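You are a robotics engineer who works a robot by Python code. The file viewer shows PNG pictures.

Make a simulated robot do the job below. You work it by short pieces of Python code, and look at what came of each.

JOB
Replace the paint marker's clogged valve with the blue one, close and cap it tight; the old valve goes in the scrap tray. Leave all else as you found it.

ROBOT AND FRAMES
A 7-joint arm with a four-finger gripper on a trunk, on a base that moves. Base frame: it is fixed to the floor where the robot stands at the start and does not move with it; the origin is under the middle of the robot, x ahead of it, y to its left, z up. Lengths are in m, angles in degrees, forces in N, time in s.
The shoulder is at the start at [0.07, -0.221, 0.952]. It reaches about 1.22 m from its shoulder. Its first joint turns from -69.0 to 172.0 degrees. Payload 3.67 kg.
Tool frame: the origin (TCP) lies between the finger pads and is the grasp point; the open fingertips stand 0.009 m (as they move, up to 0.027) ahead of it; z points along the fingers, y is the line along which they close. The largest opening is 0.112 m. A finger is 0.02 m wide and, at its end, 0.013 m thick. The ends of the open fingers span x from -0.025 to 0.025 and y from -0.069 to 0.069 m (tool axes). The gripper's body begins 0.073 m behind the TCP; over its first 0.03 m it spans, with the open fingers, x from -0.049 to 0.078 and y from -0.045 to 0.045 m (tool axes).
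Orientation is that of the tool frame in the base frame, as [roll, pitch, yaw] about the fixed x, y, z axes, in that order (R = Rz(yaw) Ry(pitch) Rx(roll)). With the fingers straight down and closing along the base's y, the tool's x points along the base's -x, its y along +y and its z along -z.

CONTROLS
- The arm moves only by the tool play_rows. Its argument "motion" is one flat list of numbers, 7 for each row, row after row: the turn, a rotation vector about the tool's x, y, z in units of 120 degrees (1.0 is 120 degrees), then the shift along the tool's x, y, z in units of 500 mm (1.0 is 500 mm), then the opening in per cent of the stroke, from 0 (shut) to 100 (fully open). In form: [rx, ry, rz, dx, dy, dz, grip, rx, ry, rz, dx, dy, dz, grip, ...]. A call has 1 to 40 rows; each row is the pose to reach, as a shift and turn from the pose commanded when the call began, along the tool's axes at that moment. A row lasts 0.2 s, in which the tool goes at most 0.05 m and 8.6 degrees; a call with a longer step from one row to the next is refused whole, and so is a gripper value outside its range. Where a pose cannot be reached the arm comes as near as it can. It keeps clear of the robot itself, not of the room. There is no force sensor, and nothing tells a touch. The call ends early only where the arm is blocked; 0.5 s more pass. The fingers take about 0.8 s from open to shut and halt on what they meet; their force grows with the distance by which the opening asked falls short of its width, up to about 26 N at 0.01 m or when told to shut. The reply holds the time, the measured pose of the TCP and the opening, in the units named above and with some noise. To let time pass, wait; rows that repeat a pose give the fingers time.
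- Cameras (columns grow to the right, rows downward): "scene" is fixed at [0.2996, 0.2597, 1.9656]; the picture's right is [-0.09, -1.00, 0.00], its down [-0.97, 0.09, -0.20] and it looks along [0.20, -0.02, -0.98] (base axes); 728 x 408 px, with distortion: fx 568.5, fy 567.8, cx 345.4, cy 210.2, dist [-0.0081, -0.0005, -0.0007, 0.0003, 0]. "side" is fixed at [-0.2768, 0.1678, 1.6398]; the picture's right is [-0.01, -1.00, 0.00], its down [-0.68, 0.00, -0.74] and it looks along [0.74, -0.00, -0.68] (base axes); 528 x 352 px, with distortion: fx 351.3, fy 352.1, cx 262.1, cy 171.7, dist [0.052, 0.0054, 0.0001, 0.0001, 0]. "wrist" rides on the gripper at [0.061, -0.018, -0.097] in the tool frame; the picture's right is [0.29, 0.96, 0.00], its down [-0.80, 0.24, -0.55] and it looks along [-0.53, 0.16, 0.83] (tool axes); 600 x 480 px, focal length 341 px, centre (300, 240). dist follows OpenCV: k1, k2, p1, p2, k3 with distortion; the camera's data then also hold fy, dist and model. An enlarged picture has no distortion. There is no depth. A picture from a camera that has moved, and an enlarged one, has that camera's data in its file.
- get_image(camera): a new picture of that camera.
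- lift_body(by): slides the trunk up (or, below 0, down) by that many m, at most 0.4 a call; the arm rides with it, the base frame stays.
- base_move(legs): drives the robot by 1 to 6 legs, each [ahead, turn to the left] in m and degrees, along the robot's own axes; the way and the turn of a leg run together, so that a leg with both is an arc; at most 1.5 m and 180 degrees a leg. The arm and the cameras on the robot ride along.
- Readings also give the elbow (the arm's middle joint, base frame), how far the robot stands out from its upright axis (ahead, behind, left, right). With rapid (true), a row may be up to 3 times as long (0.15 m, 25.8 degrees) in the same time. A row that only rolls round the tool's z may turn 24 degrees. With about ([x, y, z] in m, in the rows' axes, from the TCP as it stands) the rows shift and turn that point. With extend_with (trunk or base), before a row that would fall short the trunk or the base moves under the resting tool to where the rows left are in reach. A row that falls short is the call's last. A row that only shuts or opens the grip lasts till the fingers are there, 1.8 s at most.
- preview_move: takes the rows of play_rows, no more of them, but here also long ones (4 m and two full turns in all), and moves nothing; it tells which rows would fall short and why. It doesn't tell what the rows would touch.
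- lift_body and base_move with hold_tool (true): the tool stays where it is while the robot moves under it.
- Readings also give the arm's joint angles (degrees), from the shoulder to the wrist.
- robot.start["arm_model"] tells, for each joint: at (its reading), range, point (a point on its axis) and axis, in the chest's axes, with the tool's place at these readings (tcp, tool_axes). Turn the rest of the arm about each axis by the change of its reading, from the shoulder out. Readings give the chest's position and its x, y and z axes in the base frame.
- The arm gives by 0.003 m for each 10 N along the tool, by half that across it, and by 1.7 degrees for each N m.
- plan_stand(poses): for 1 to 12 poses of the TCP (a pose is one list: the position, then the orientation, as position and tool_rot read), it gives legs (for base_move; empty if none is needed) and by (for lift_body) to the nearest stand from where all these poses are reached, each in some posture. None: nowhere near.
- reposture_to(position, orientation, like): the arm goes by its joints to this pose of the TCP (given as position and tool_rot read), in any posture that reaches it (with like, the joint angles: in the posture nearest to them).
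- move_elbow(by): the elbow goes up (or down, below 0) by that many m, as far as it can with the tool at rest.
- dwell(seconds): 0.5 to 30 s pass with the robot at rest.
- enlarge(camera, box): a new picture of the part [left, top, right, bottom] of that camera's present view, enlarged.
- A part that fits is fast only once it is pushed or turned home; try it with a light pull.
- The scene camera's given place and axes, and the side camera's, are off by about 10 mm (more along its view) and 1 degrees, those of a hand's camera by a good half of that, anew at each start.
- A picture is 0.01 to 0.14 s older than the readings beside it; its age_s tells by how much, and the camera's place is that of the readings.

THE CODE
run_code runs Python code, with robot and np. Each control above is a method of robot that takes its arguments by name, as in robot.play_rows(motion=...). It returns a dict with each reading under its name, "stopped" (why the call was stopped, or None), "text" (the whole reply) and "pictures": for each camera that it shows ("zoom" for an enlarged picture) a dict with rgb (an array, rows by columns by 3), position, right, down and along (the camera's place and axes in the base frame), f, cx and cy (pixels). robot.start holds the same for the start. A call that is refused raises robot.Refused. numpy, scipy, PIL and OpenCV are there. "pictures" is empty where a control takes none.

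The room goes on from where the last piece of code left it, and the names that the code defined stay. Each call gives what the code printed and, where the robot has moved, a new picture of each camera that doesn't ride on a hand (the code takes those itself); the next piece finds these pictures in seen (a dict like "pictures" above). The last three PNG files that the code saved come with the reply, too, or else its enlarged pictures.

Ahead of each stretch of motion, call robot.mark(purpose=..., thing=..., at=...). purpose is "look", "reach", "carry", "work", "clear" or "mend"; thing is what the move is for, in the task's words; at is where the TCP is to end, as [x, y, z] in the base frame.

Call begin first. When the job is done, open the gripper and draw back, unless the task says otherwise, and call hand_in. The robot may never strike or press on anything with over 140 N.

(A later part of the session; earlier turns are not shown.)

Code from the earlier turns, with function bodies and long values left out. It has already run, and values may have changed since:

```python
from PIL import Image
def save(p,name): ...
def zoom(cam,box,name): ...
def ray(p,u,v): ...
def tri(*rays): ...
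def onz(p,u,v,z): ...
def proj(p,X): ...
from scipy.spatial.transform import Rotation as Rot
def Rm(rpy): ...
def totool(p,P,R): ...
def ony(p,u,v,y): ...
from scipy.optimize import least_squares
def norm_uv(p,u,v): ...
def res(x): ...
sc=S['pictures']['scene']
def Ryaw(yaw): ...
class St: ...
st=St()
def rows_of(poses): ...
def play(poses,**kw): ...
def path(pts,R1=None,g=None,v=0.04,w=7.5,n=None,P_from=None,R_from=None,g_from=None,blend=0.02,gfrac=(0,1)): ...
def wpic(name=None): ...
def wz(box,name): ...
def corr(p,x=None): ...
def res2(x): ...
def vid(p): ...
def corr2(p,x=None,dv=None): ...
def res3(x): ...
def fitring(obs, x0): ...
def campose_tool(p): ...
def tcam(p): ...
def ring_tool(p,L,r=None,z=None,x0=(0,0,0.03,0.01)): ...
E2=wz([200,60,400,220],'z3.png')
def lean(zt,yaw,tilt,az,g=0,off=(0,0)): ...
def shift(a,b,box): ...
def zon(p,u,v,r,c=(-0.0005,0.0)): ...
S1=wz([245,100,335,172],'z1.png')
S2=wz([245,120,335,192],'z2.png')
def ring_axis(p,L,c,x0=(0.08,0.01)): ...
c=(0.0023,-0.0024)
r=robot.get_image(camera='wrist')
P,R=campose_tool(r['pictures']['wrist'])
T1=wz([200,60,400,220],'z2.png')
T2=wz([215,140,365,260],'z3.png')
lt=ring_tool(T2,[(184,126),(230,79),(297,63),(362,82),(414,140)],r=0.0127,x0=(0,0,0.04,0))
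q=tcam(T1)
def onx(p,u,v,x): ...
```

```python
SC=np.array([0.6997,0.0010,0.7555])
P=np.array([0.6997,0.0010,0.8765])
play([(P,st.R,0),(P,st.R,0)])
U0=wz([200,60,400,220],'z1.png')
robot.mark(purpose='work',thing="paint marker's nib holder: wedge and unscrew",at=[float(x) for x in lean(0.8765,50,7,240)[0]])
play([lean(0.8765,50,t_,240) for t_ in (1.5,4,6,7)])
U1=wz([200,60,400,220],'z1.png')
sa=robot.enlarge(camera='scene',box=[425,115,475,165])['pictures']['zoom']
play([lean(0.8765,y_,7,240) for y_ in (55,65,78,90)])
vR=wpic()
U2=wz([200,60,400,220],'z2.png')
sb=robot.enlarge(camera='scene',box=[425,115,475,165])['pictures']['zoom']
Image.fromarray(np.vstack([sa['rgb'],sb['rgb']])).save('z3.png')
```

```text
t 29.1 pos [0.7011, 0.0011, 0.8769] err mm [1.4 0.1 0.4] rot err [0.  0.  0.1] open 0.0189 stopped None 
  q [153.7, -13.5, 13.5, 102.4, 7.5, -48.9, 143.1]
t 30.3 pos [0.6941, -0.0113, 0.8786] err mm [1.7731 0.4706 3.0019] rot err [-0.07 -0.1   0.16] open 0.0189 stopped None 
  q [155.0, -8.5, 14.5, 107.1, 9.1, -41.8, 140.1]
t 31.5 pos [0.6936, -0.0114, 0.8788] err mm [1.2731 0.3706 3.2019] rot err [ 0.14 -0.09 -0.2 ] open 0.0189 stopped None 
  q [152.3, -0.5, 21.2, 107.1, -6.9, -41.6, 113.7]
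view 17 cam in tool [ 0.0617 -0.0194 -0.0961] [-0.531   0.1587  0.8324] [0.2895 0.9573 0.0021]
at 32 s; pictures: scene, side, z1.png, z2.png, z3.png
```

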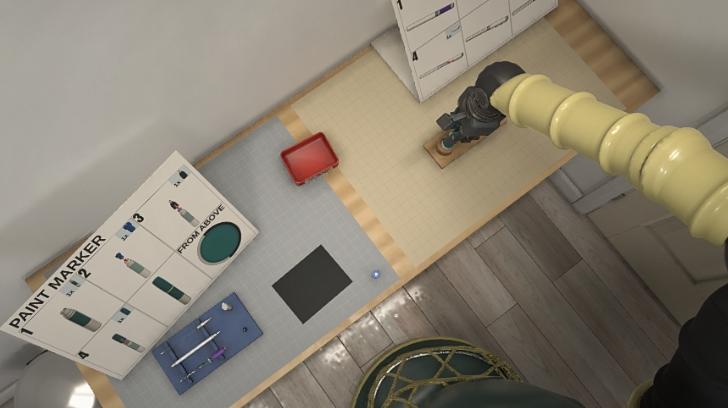

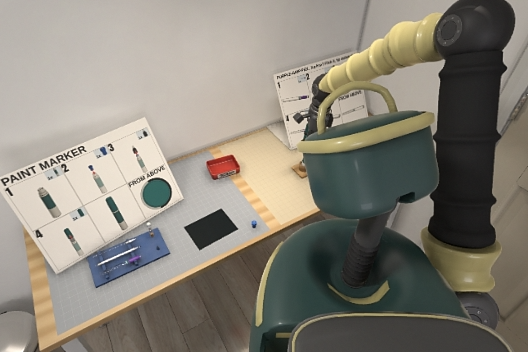

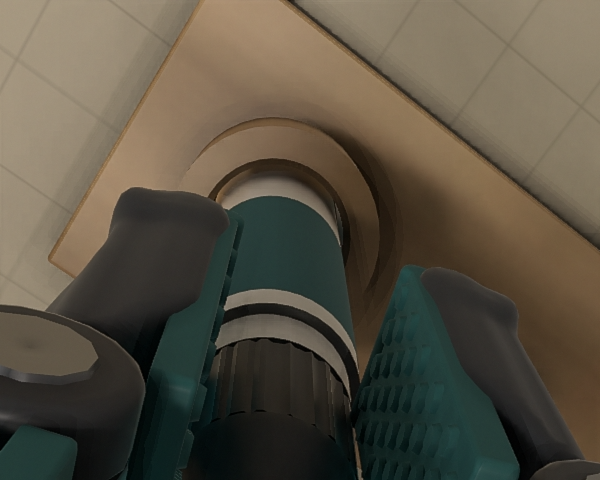

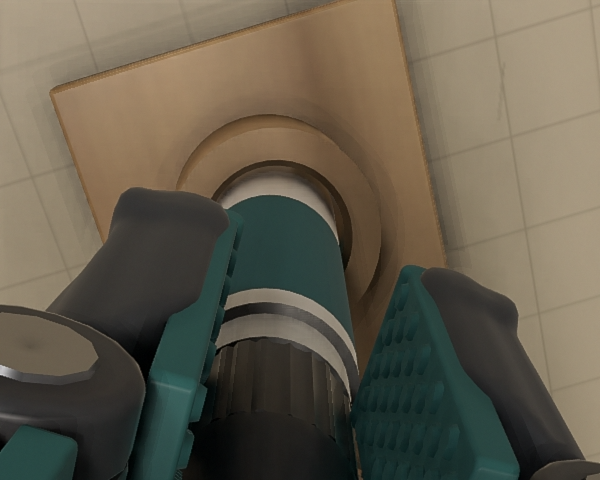

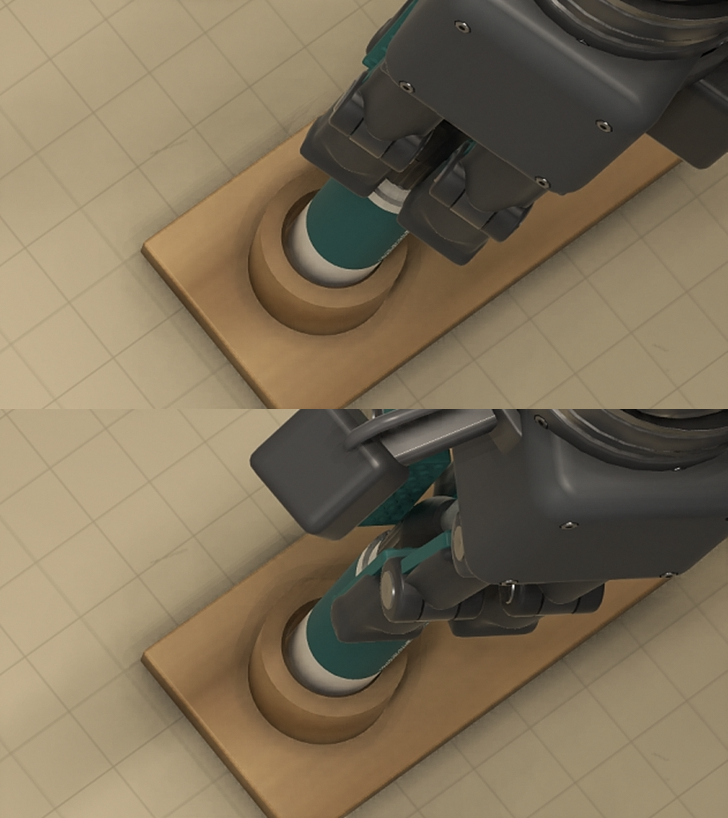

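```python
V0=wz([250,140,340,212],'z1.png')
play([lean(z_,y_,7,240) for z_,y_ in ((0.8766,98),(0.8768,115),(0.877,135),(0.8772,155),(0.8774,175),(0.8776,192),(0.8777,200))])
vS=wpic()
V1=wz([250,140,340,212],'z2.png')
V2=wz([200,60,400,220],'z3.png')
```

```text
t 33.3 pos [0.6933, -0.0117, 0.879] err mm [1.0462 0.1972 2.2109] rot err [ 0.13 -0.11 -0.08] open 0.0189 stopped None 
  q [141.3, 18.1, 40.9, 107.2, -43.0, -51.6, 32.9]
view 18 cam in tool [ 0.0628 -0.0187 -0.0971] [-0.5293  0.1612  0.8329] [ 0.2899  0.9571 -0.001 ]
at 33 s; pictures: scene, side, z1.png, z2.png, z3.png
```

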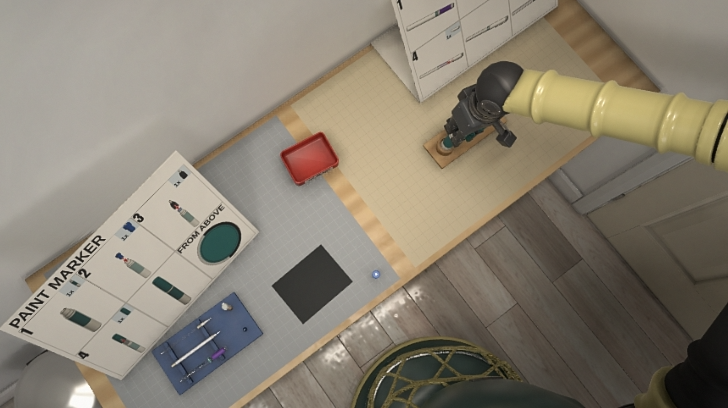

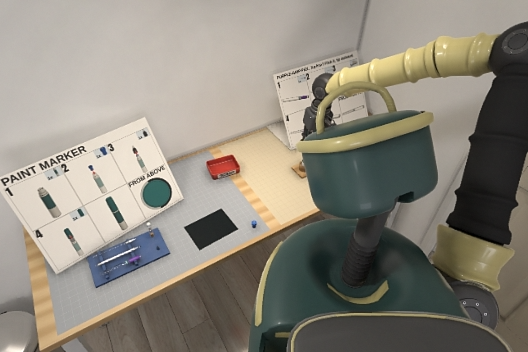

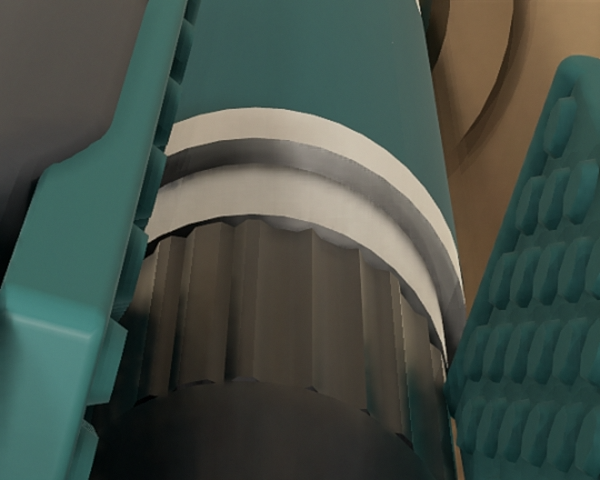

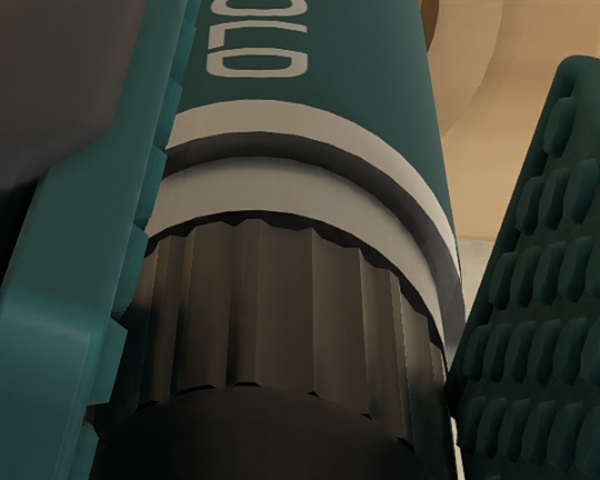

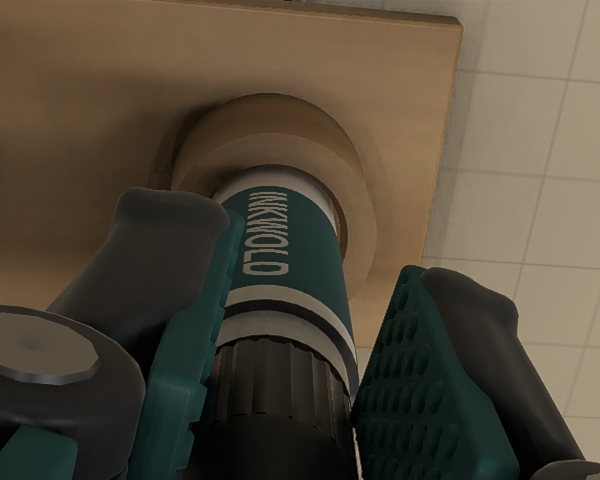

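```python
print(st.last['elbow'],st.last['stands out'],st.last['chest position'])
print('shoulder z',zon(U0,268,289,0.0127),zon(V0,255,108,0.0127),zon(V1,255,100,0.0127))
for uv in [(660,91),(577,205),(640,170)]: print(onz(sc,*uv,0.737),onz(sc,*uv,0.0))
play([lean(z_,y_,7,240) for z_,y_ in ((0.8779,208),(0.8782,225),(0.8785,245),(0.8788,265),(0.8791,282),(0.8793,290))])
print(st.last['elbow'],st.last['stands out'],st.last['chest position'])
vT=wpic('z1.png')
W1=wz([250,140,340,212],'z2.png')
W2=wz([200,60,400,220],'z3.png')
```

```text
[0.4046, -0.3624, 1.3261] [0.745, 0.28, 0.3, 0.449] [0.0009, -0.0005, 0.9533]
shoulder z 44.79805762871271 44.9455710739156 46.369340598384085
[ 0.7701 -0.5127  0.737 ] [ 1.0523 -0.976   0.    ]
[ 0.5211 -0.275   0.737 ] [ 0.654  -0.5957  0.    ]
[ 0.5877 -0.4295  0.737 ] [ 0.7605 -0.843   0.    ]
t 35.0 pos [0.6915, -0.0116, 0.8794] err mm [-0.6563  0.4661  1.0228] rot err [ 0.05 -0.12 -0.02] open 0.0189 stopped None 
  q [130.0, 27.2, 56.7, 107.1, -58.9, -63.4, -46.0]
[0.4465, -0.4328, 1.2432] [0.746, 0.28, 0.3, 0.523] [0.0007, -0.0005, 0.9528]
view 19 cam in tool [ 0.0604 -0.0182 -0.0975] [-0.5306  0.1606  0.8323] [ 0.2876  0.9579 -0.0015]
at 35 s; pictures: scene, side, z1.png, z2.png, z3.png
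```

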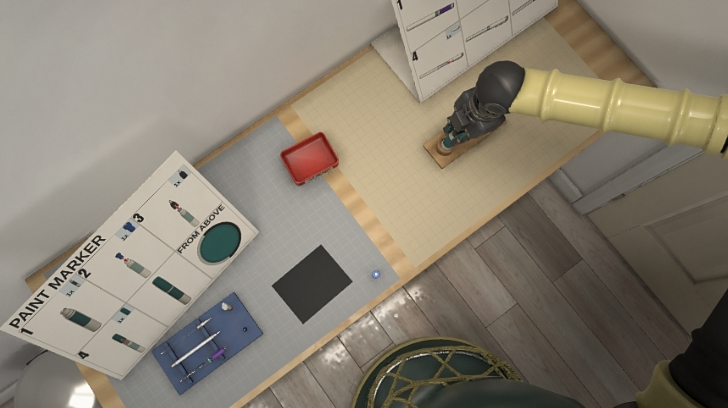

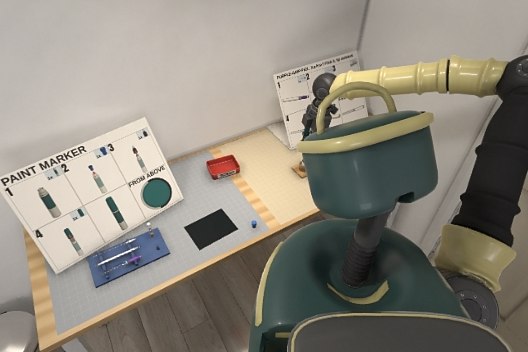

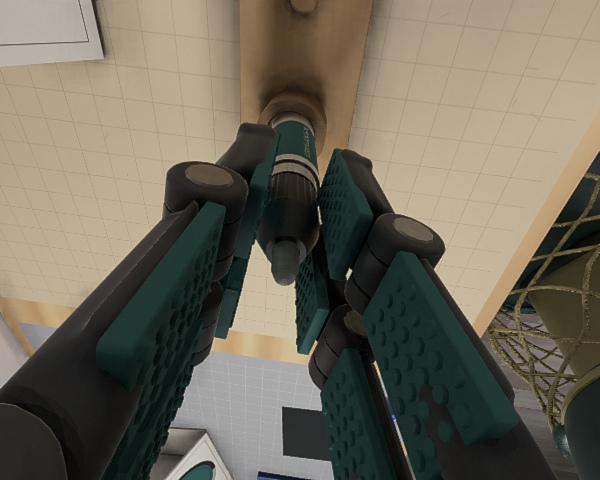

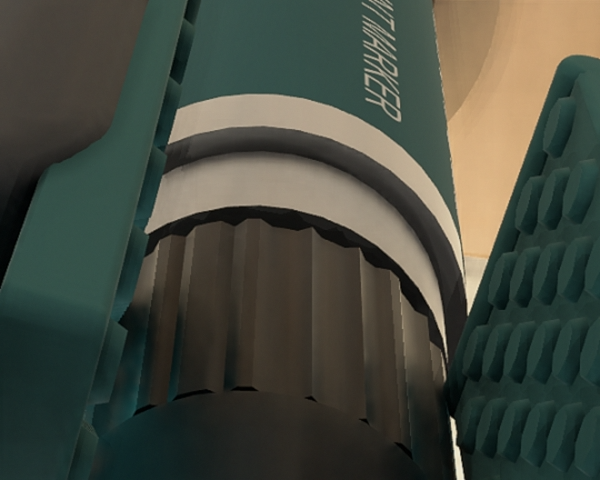

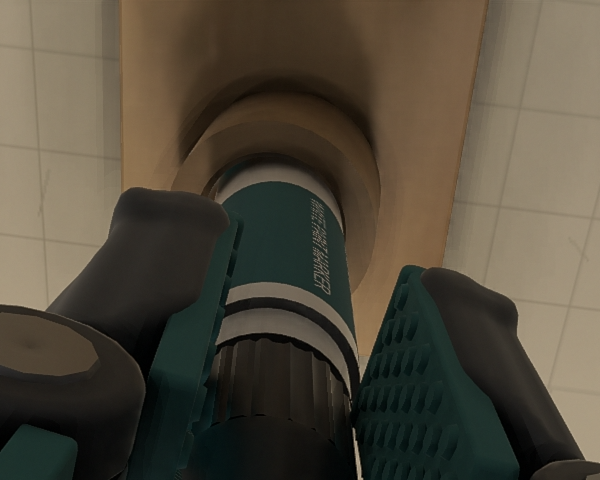

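```python
print('shoulder z',zon(W1,255,94,0.0127))
play([lean(z_,y_,7,240) for z_,y_ in ((0.8796,298),(0.8801,315),(0.8806,335),(0.8811,355),(0.8816,375),(0.8821,392),(0.8825,400))])
print(st.last['elbow'],st.last['stands out'],st.last['chest position'])
vU=wpic('z1.png')
X1=wz([250,140,340,212],'z2.png')
X2=wz([200,60,400,220],'z3.png')
```

```text
shoulder z 47.45415047708397
t 36.7 pos [0.6926, -0.0115, 0.8802] err mm [ 0.6387  0.9038 -1.3534] rot err [-0.27  0.    0.02] open 0.0189 stopped None 
  q [118.8, 31.9, 71.3, 106.9, -68.6, -74.3, -150.5]
[0.4787, -0.4669, 1.1657] [0.741, 0.28, 0.3, 0.553] [0.0005, 0.0001, 0.9516]
view 20 cam in tool [ 0.0605 -0.0189 -0.0979] [-0.5303  0.1578  0.833 ] [0.2871 0.9579 0.0013]
at 37 s; pictures: scene, side, z1.png, z2.png, z3.png
```

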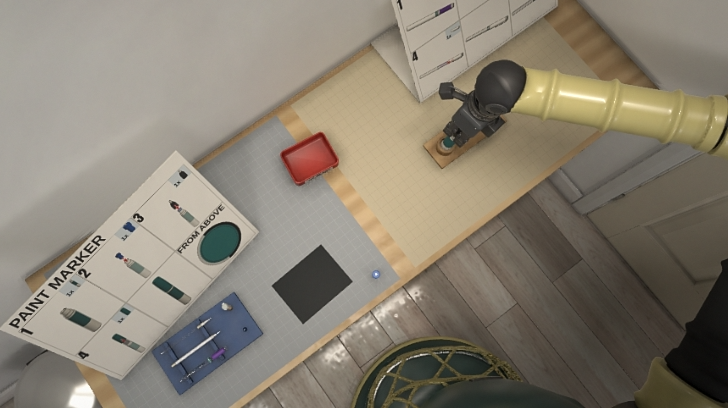

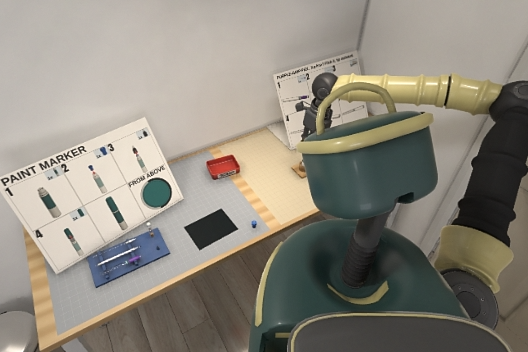

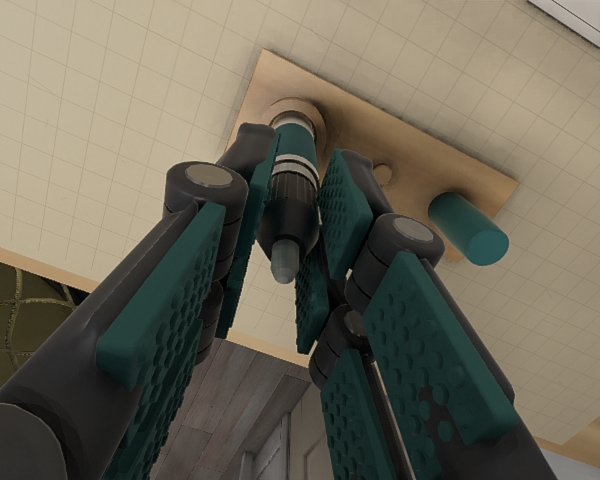

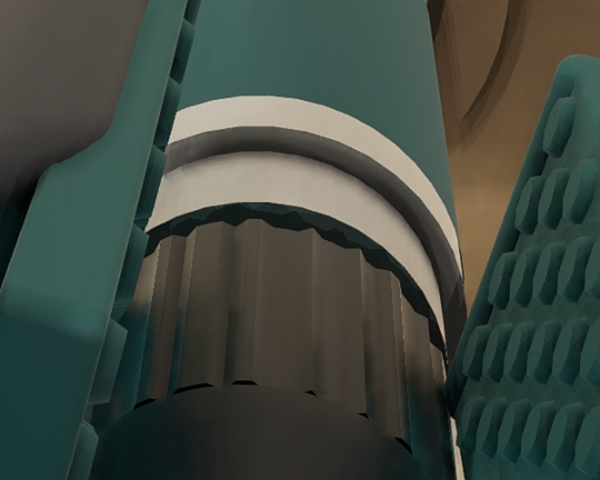

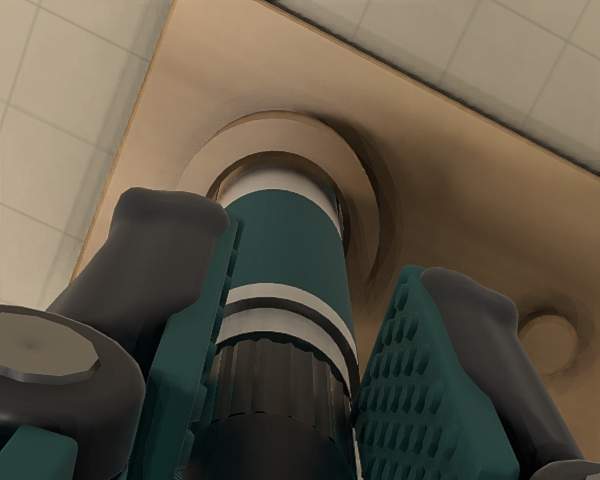

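```python
def rows_of(poses):
    m=[];prev=np.zeros(3)
    for P,R,g in poses:
        rv=Rot.from_matrix(st.R.T@R).as_rotvec(degrees=True)
        a=np.linalg.norm(rv)
        if a>1e-6:
            c=[rv*(1+k*360/a) for k in (0,-1,1)]
            rv=min(c,key=lambda x:np.linalg.norm(x-prev))
        prev=rv
        d=st.R.T@(np.array(P)-st.P)/0.5
        m+=[float(x) for x in rv/120]+[float(x) for x in d]+[float(g)]
    return m
def sweep(y0,y1,step=23):
    n=int(np.ceil(abs(y1-y0)/step))+1
    w=np.r_[0.5,np.ones(n-2),0.5]; return y0+(y1-y0)*np.cumsum(w)/w.sum()
robot.mark(purpose='work',thing="paint marker's nib holder: new grip for the next turn",at=[SC[0],SC[1],0.879])
play([lean(0.8815,400,5.5,240),lean(0.8802,400,3,240),lean(0.8793,400,1,240),lean(0.879,400,0,240),lean(0.879,400,0,240,g=36)])
play([lean(0.879,y_,0,240,g=36) for y_ in sweep(400,50)])
print(st.last['elbow'])
vV=wpic('z1.png')
Y1=wz([200,60,400,220],'z2.png')
Y2=wz([215,140,365,260],'z3.png')
```

```text
t 37.9 pos [0.7, 0.0011, 0.8797] err mm [0.3 0.1 0.7] rot err [-0.14  0.01  0.  ] open 0.0401 stopped None 
  q [119.1, 27.1, 70.1, 102.3, -65.8, -79.8, -151.6]
t 41.8 pos [0.7001, 0.0015, 0.8801] err mm [0.4 0.5 1.1] rot err [-0.06 -0.08 -0.2 ] open 0.0401 stopped None 
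  q [154.0, -14.3, 12.8, 102.4, 9.2, -49.2, 142.0]
[0.321, -0.0845, 1.387]
view 21 cam in tool [ 0.0591 -0.0186 -0.0967] [-0.5299  0.1596  0.8329] [0.2896 0.9572 0.0009]
at 42 s; pictures: scene, side, z1.png, z2.png, z3.png
```

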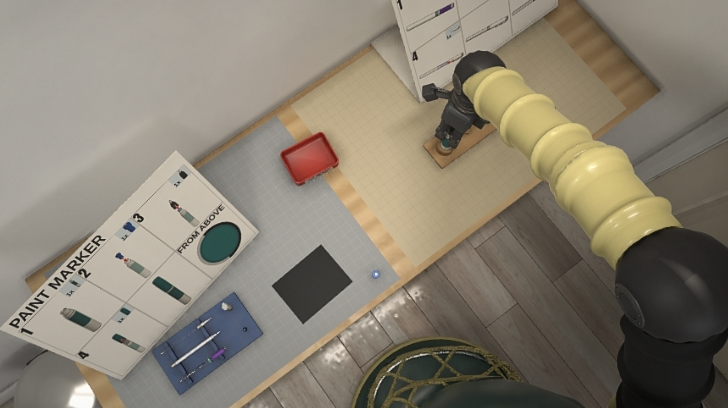

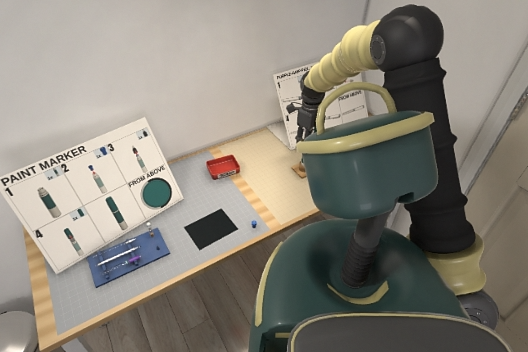

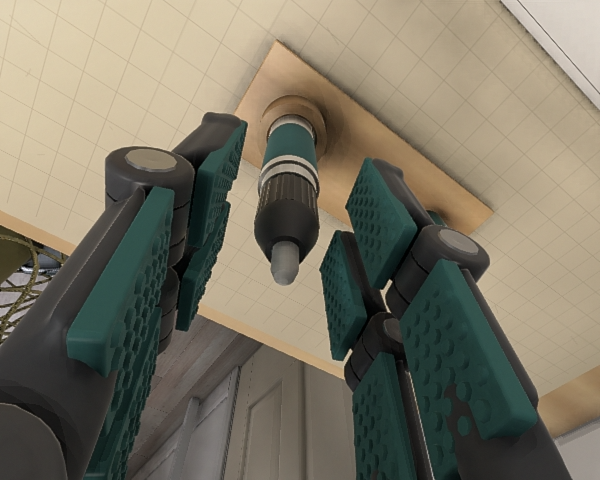

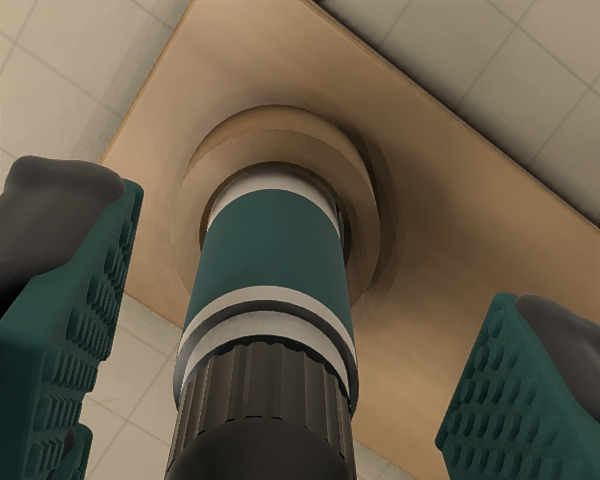

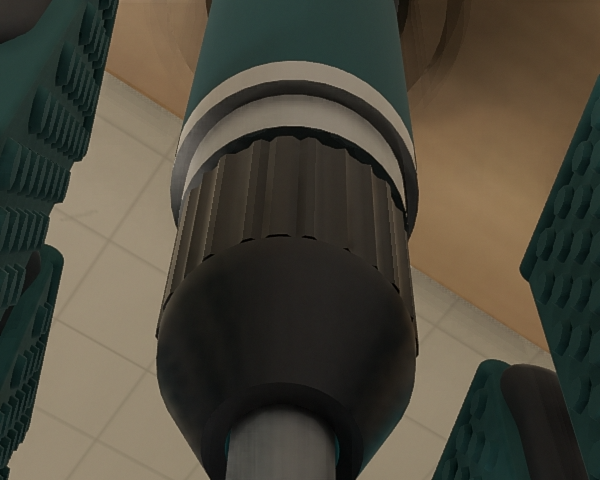

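```python
robot.mark(purpose='work',thing="paint marker's nib holder: unscrew",at=[float(x) for x in lean(0.883,50,7,240)[0]])
play([lean(0.879,50,0,240),lean(0.8792,50,1.5,240),lean(0.8796,50,4,240),lean(0.880,50,6,240),lean(0.8803,50,7,240)])
Z0=wz([250,140,340,212],'z1.png')
play([lean(0.8812+(y_-50)*0.0025/360,y_,7,240) for y_ in sweep(50,230)])
vW=wpic()
Z1=wz([250,140,340,212],'z2.png')
Z2=wz([200,60,400,220],'z3.png')
```

```text
t 43.4 pos [0.6933, -0.0096, 0.8799] err mm [1.2046 2.5716 0.5302] rot err [-0.33 -0.4  -0.09] open 0.0193 stopped None 
  q [155.5, -9.6, 13.8, 107.2, 10.8, -42.0, 139.1]
t 45.6 pos [0.6911, -0.012, 0.8813] err mm [-0.8643  0.3986 -0.2037] rot err [-0.14 -0.17  0.15] open 0.0193 stopped None 
  q [138.2, 21.5, 45.9, 107.2, -48.7, -55.6, 7.0]
view 22 cam in tool [ 0.0611 -0.0181 -0.0974] [-0.53    0.1599  0.8327] [ 0.2881  0.9576 -0.0004]
at 46 s; pictures: scene, side, z1.png, z2.png, z3.png
```

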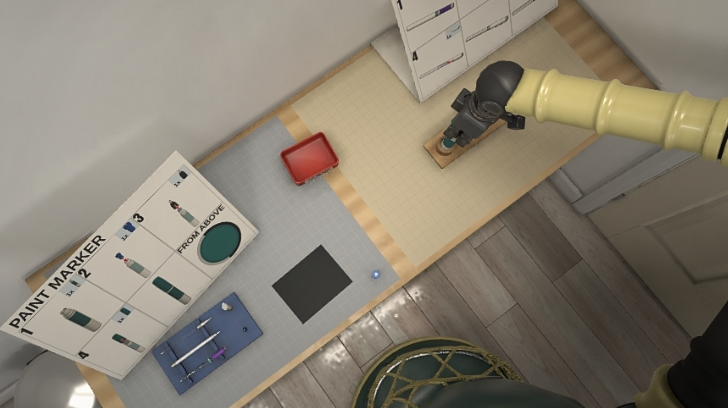

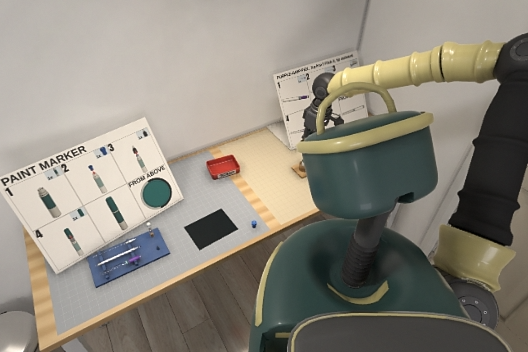

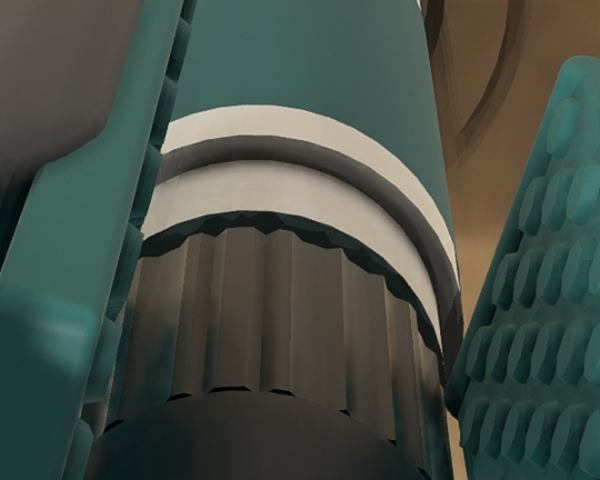

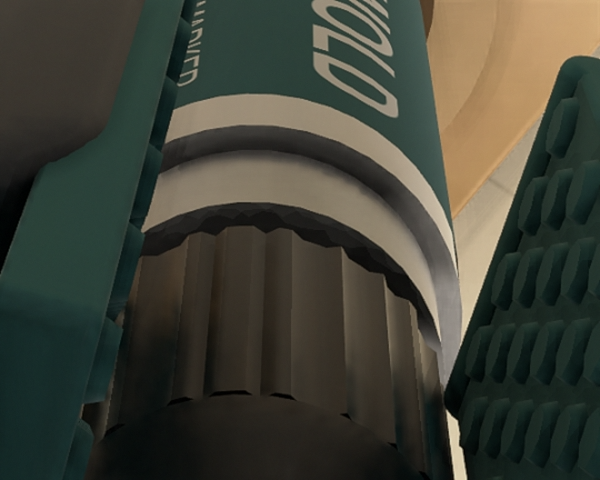

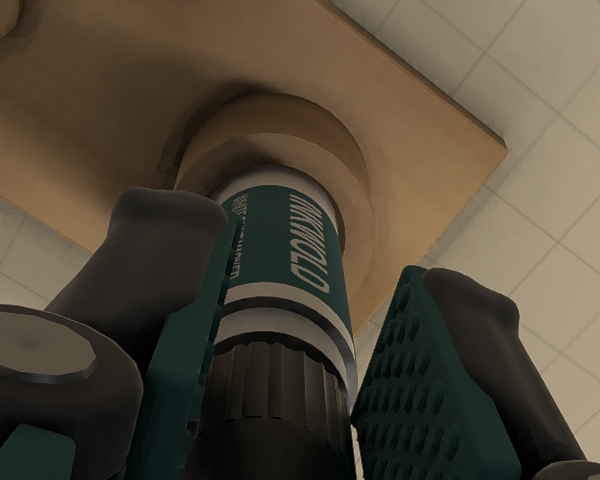

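```python
ys=sweep(230,395)
play([lean(0.8828+(y_-230)*0.0038/165,y_,7,240) for y_ in ys])
vX=wpic('z1.png')
Z3=wz([250,140,340,212],'z2.png')
Z4=wz([200,60,400,220],'z3.png')
```

```text
t 48.0 pos [0.6926, -0.012, 0.8837] err mm [ 0.8885  0.8365 -1.9228] rot err [-0.02 -0.09  0.06] open 0.0193 stopped None 
  q [119.8, 31.9, 70.4, 107.2, -67.9, -73.5, -145.9]
view 23 cam in tool [ 0.0595 -0.0189 -0.0961] [-0.5313  0.1602  0.832 ] [ 0.2882  0.9576 -0.0002]
at 48 s; pictures: scene, side, z1.png, z2.png, z3.png
```

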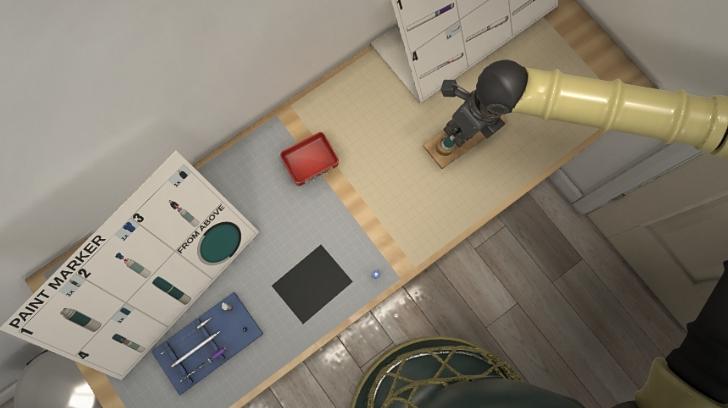

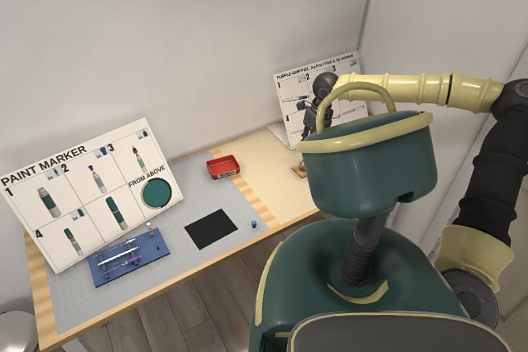

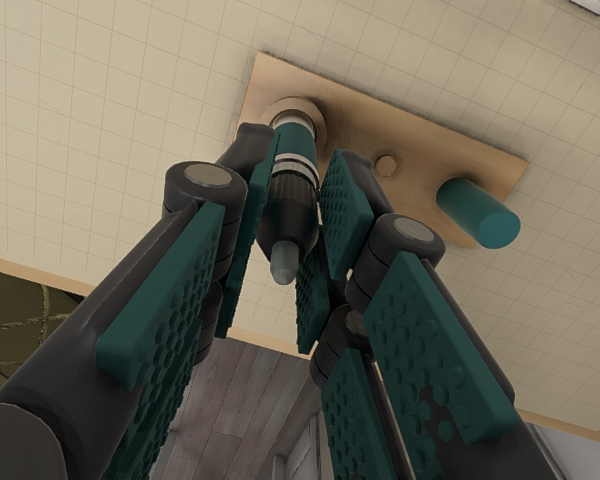

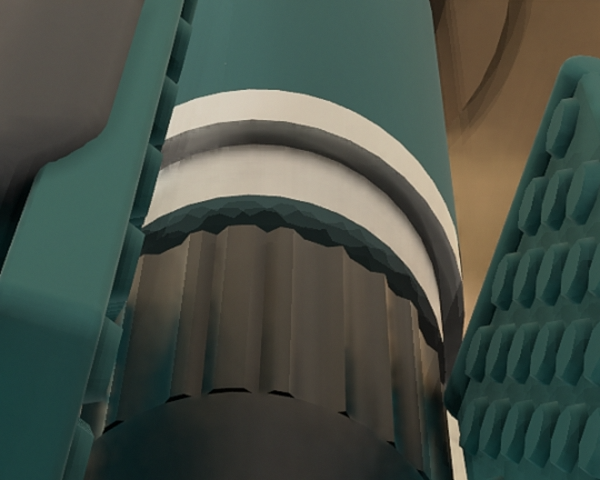

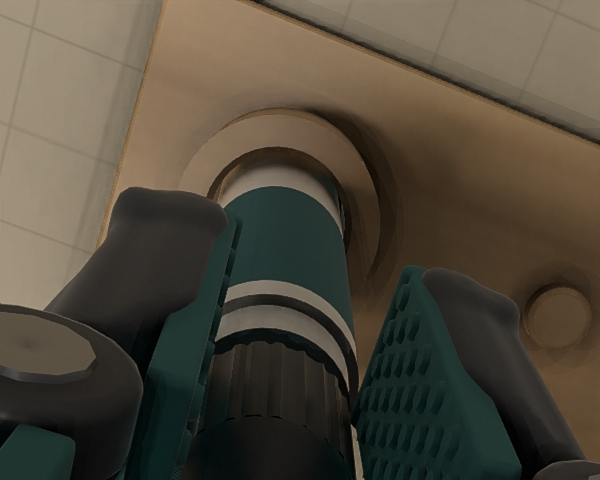

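```python
play([lean(0.8868,403,7,240),lean(0.887,414,7,240),lean(0.8872,420,7,240),lean(0.8875,420,5.5,240),lean(0.888,420,3,240),lean(0.8885,420,1,240),lean(0.8885,420,0,240)])
vY=wpic('z1.png')
Z5=wz([250,140,340,212],'z2.png')
Z6=wz([200,60,400,220],'z3.png')
```

```text
t 49.8 pos [0.6995, 0.0007, 0.8892] err mm [-0.2 -0.3  0.7] rot err [-0.09  0.05  0.1 ] open 0.0193 stopped None 
  q [117.8, 27.6, 72.7, 102.1, -66.7, -81.9, -171.1]
view 24 cam in tool [ 0.0594 -0.0195 -0.0959] [-0.5305  0.1592  0.8325] [0.2876 0.9577 0.0001]
at 50 s; pictures: scene, side, z1.png, z2.png, z3.png
```

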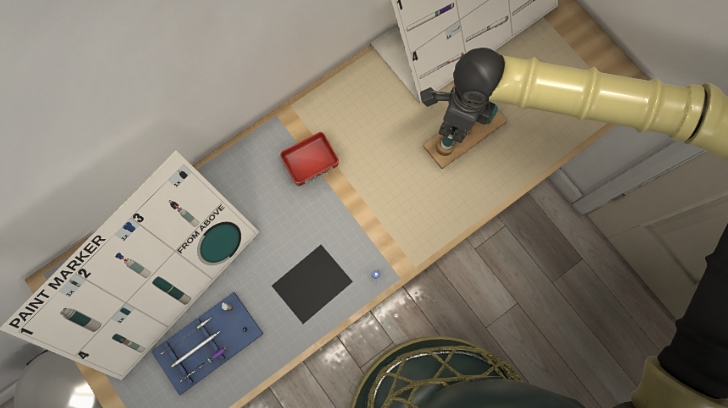

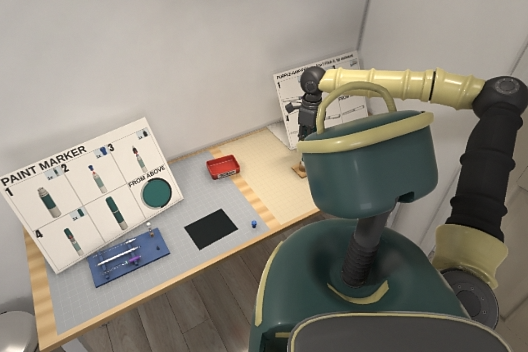

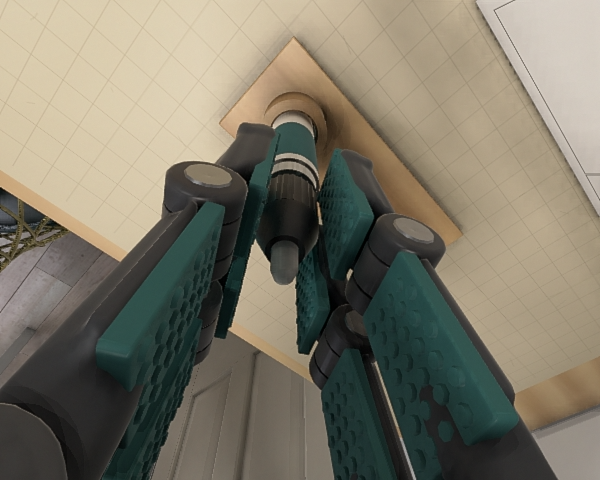

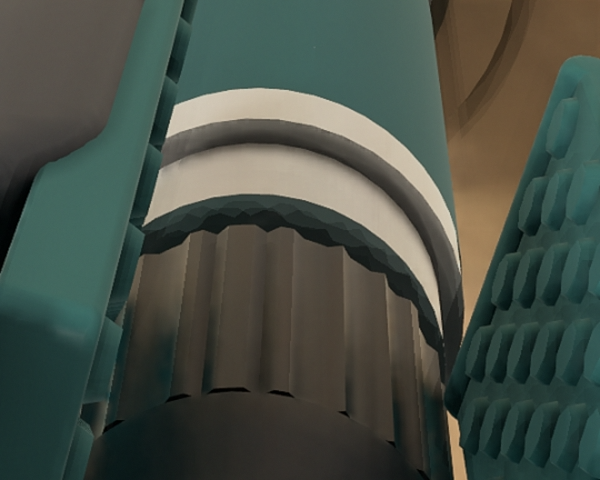

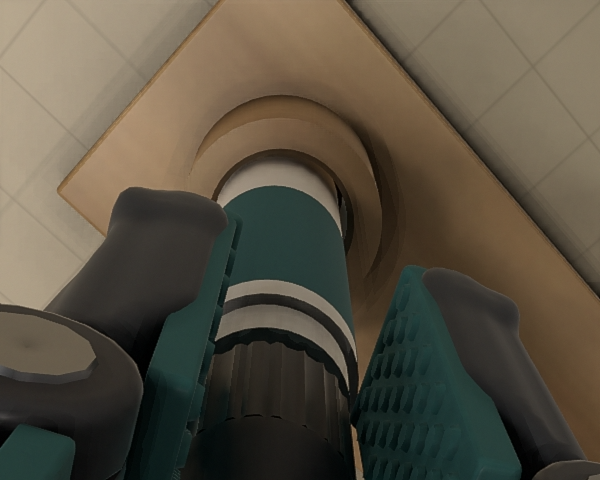

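```python
robot.mark(purpose='work',thing="paint marker's nib holder: new grip for the next turn",at=[SC[0],SC[1],0.882])
play([lean(0.885,420,0,240),lean(0.8818,420,0,240),lean(0.8818,420,0,240,g=36)]+[lean(0.8818,y_,0,240,g=36) for y_ in sweep(420,50)])
Y3=wz([215,140,365,260],'z1.png')
print('label top',zon(Y3,297,58,0.0127))
robot.mark(purpose='work',thing="paint marker's nib holder: unscrew",at=[float(x) for x in lean(0.886,50,7,240)[0]])
play([lean(0.8818,50,0,240),lean(0.882,50,1.5,240),lean(0.8824,50,4,240),lean(0.8828,50,6,240),lean(0.8831,50,7,240)]+[lean(0.885+(y_-50)*0.0025/360,y_,7,240) for y_ in sweep(50,240)])
vZ=wpic()
Z7=wz([250,140,340,212],'z2.png')
Z8=wz([200,60,400,220],'z3.png')
```

```text
t 54.5 pos [0.6992, 0.0006, 0.8829] err mm [-0.5 -0.4  1.1] rot err [-0.06 -0.08 -0.1 ] open 0.04 stopped None 
  q [154.0, -13.2, 13.8, 102.5, 7.1, -49.2, 143.8]
label top 46.97000153065846
Traceback (most recent call last):
  File "code53", line 7, in <module>
    play([lean(0.8818,50,0,240),lean(0.882,50,1.5,240),lean(0.8824,50,4,240),lean(0.8828,50,6,240),lean(0.8831,50,7,240)]+[lean(0.885+(y_-50)*0.0025/360,y_,7,240) for y_ in sweep(50,240)])
    ~~~~^^^^^^^^^^^^^^^^^^^^^^^^^^^^^^^^^^^^^^^^^^^^^^^^^^^^^^^^^^^^^^^^^^^^^^^^^^^^^^^^^^^^^^^^^^^^^^^^^^^^^^^^^^^^^^^^^^^^^^^^^^^^^^^^^^^^^^^^^^^^^^^^^^^^^^^^^^^^^^^^^^^^^^^^^^^^^^^^^^^^
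  File "code10", line 14, in play
    r=robot.play_rows(motion=rows_of(poses),**kw)
Refused: row 6 steps farther than a row can; nothing moved
at 55 s; pictures: scene, side, z1.png
```

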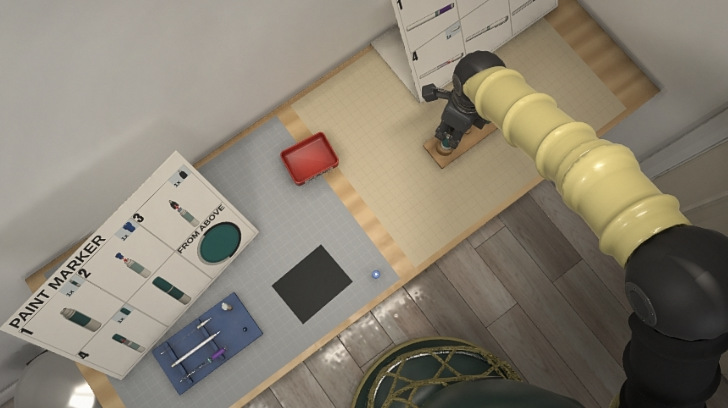

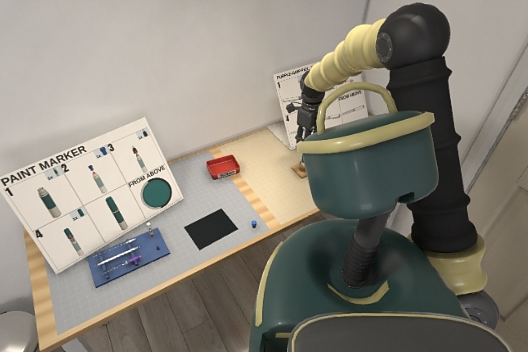

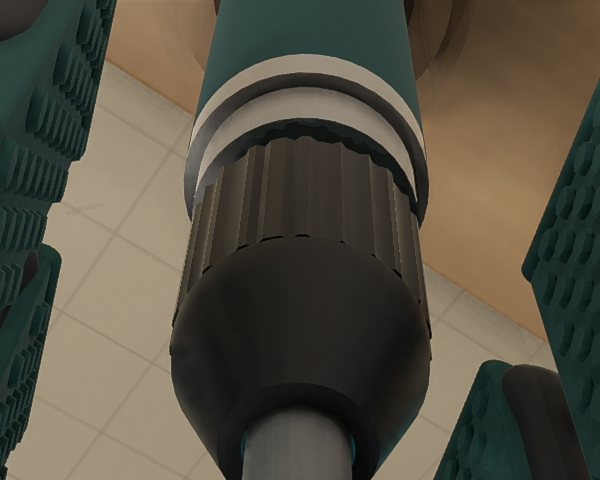

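```python
play([lean(0.8818,50,0,240),lean(0.882,50,1.5,240),lean(0.8824,50,4,240),lean(0.8828,50,6,240),lean(0.8831,50,7,240)])
Z6b=wz([250,140,340,212],'z1.png')
play([lean(0.885+(y_-50)*0.0025/360,y_,7,240) for y_ in sweep(50,240)])
vZ=wpic()
Z7=wz([250,140,340,212],'z2.png')
Z8=wz([200,60,400,220],'z3.png')
```

```text
t 56.2 pos [0.6925, -0.0121, 0.8827] err mm [0.5753 0.3672 0.5511] rot err [ 0.08 -0.23 -0.04] open 0.0185 stopped None 
  q [155.3, -8.1, 14.8, 107.2, 8.7, -41.9, 140.5]
Traceback (most recent call last):
  File "code54", line 4, in <module>
    play([lean(0.885+(y_-50)*0.0025/360,y_,7,240) for y_ in sweep(50,240)])
    ~~~~^^^^^^^^^^^^^^^^^^^^^^^^^^^^^^^^^^^^^^^^^^^^^^^^^^^^^^^^^^^^^^^^^^^
  File "code10", line 14, in play
    r=robot.play_rows(motion=rows_of(poses),**kw)
Refused: row 1 steps farther than a row can; nothing moved
at 56 s; pictures: scene, side, z1.png
```

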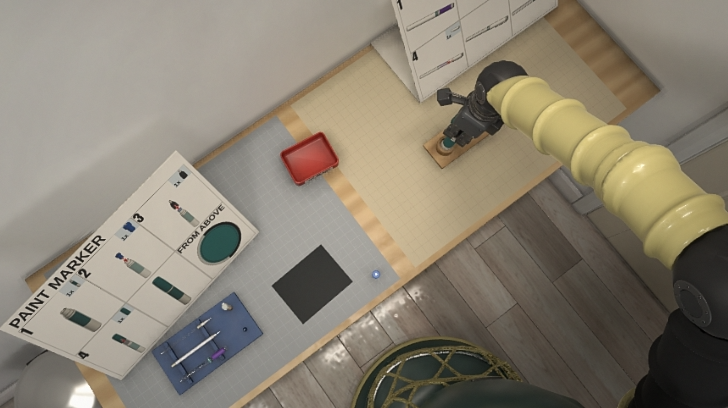

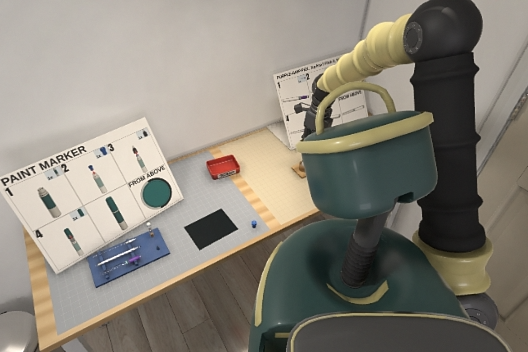

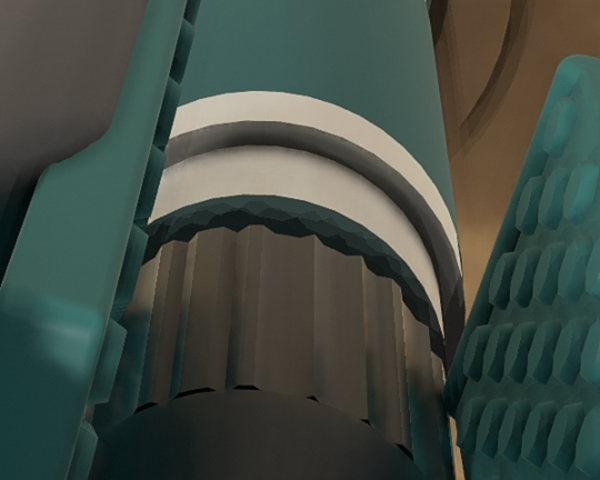

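```python
ys=sweep(50,240)
play([lean(0.8831+(i+1)*0.0036/len(ys),y_,7,240) for i,y_ in enumerate(ys)])
vZ=wpic()
Z7=wz([250,140,340,212],'z2.png')
Z8=wz([200,60,400,220],'z3.png')
```

```text
t 58.5 pos [0.6925, -0.0125, 0.8845] err mm [ 0.7946  0.3471 -1.2221] rot err [-0.41 -0.11 -0.04] open 0.0185 stopped None 
  q [136.3, 23.2, 48.9, 107.3, -51.9, -57.9, -0.3]
view 25 cam in tool [ 0.0607 -0.0159 -0.0969] [-0.5331  0.1574  0.8313] [0.2856 0.9582 0.0017]
at 58 s; pictures: scene, side, z2.png, z3.png
```

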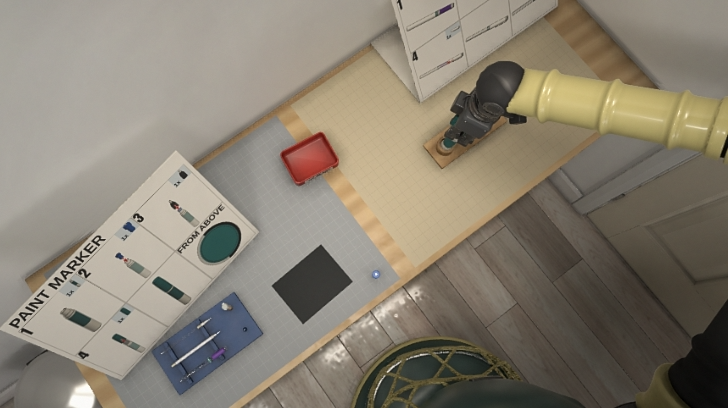

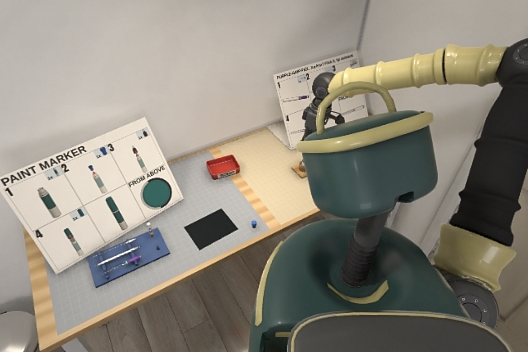

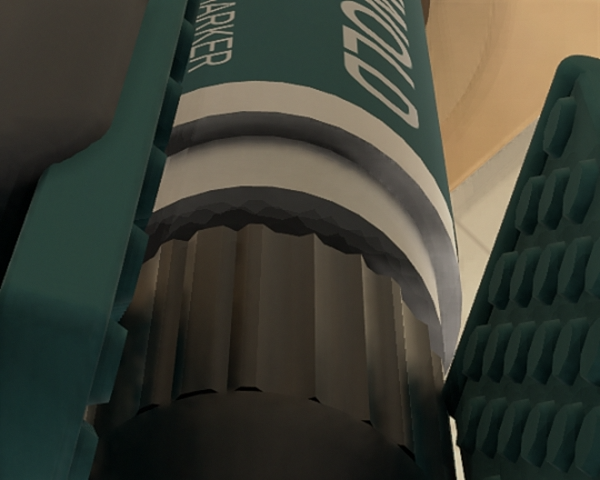

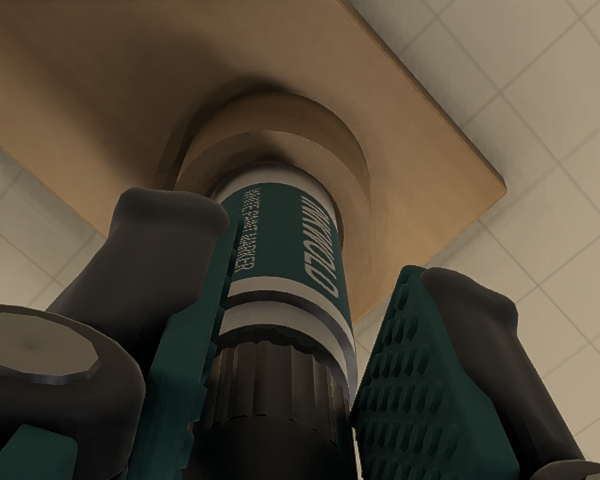

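```python
ys=sweep(240,418)
play([lean(0.8867+(i+1)*0.0025/len(ys),y_,7,240) for i,y_ in enumerate(ys)])
vZ=wpic()
Z9=wz([250,140,340,212],'z2.png')
Z10=wz([200,60,400,220],'z3.png')
```

```text
t 60.6 pos [0.6914, -0.012, 0.8891] err mm [-0.153   1.111   0.8966] rot err [ 0.21 -0.42 -0.12] open 0.0185 stopped None 
  q [117.5, 32.8, 73.8, 107.3, -69.9, -75.7, -167.8]
view 26 cam in tool [ 0.0592 -0.0184 -0.0962] [-0.5308  0.1609  0.8322] [ 0.2884  0.9576 -0.0012]
at 61 s; pictures: scene, side, z2.png, z3.png
```

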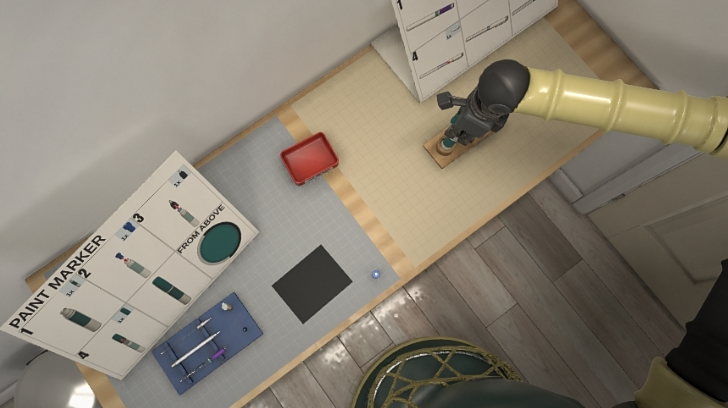

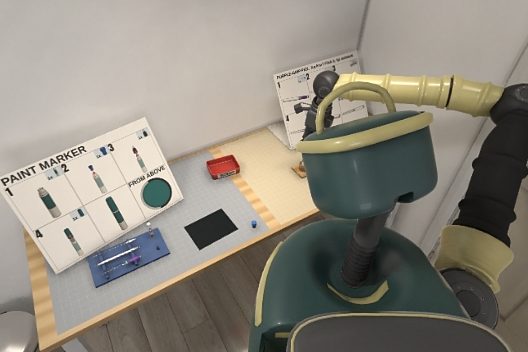

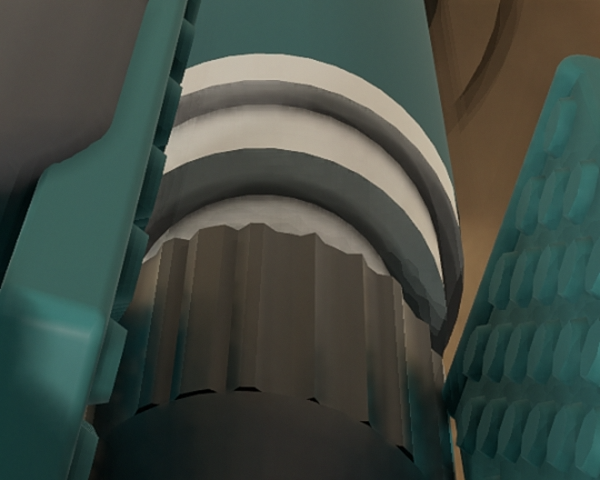

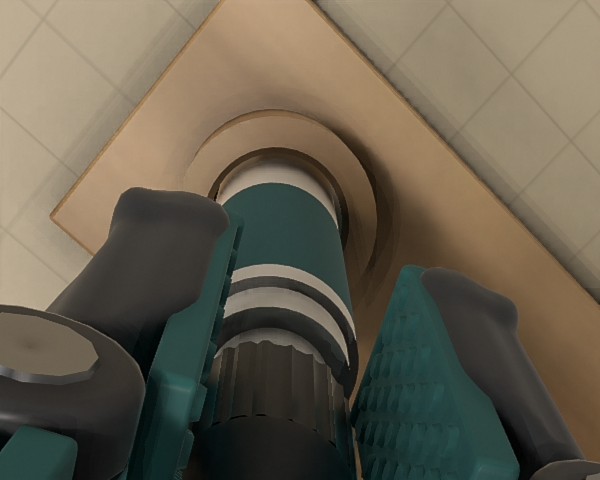

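```python
robot.mark(purpose='carry',thing="paint marker's nib holder to its peg",at=[0.733,-0.0565,0.776])
play([lean(z_,418,t_,240) for z_,t_ in ((0.8905,6.2),(0.893,4.8),(0.897,3.2),(0.903,1.8),(0.912,0.7),(0.921,0.1),(0.926,0))])
v_=wpic('z1.png')
a1=wz([235,85,355,181],'z2.png')
now=robot.enlarge(camera='scene',box=[425,112,475,162])['pictures']['zoom'];save(now,'z3.png')
```

```text
t 62.3 pos [0.6996, 0.0011, 0.9259] err mm [-0.1  0.1 -0.1] rot err [-0.19 -0.12  0.1 ] open 0.0185 stopped None 
  q [119.5, 27.7, 74.4, 100.8, -64.8, -84.6, -169.7]
view 27 cam in tool [ 0.0602 -0.0184 -0.0981] [-0.5294  0.16    0.8331] [ 0.2865  0.9581 -0.0021]
at 62 s; pictures: scene, side, z1.png, z2.png, z3.png
```

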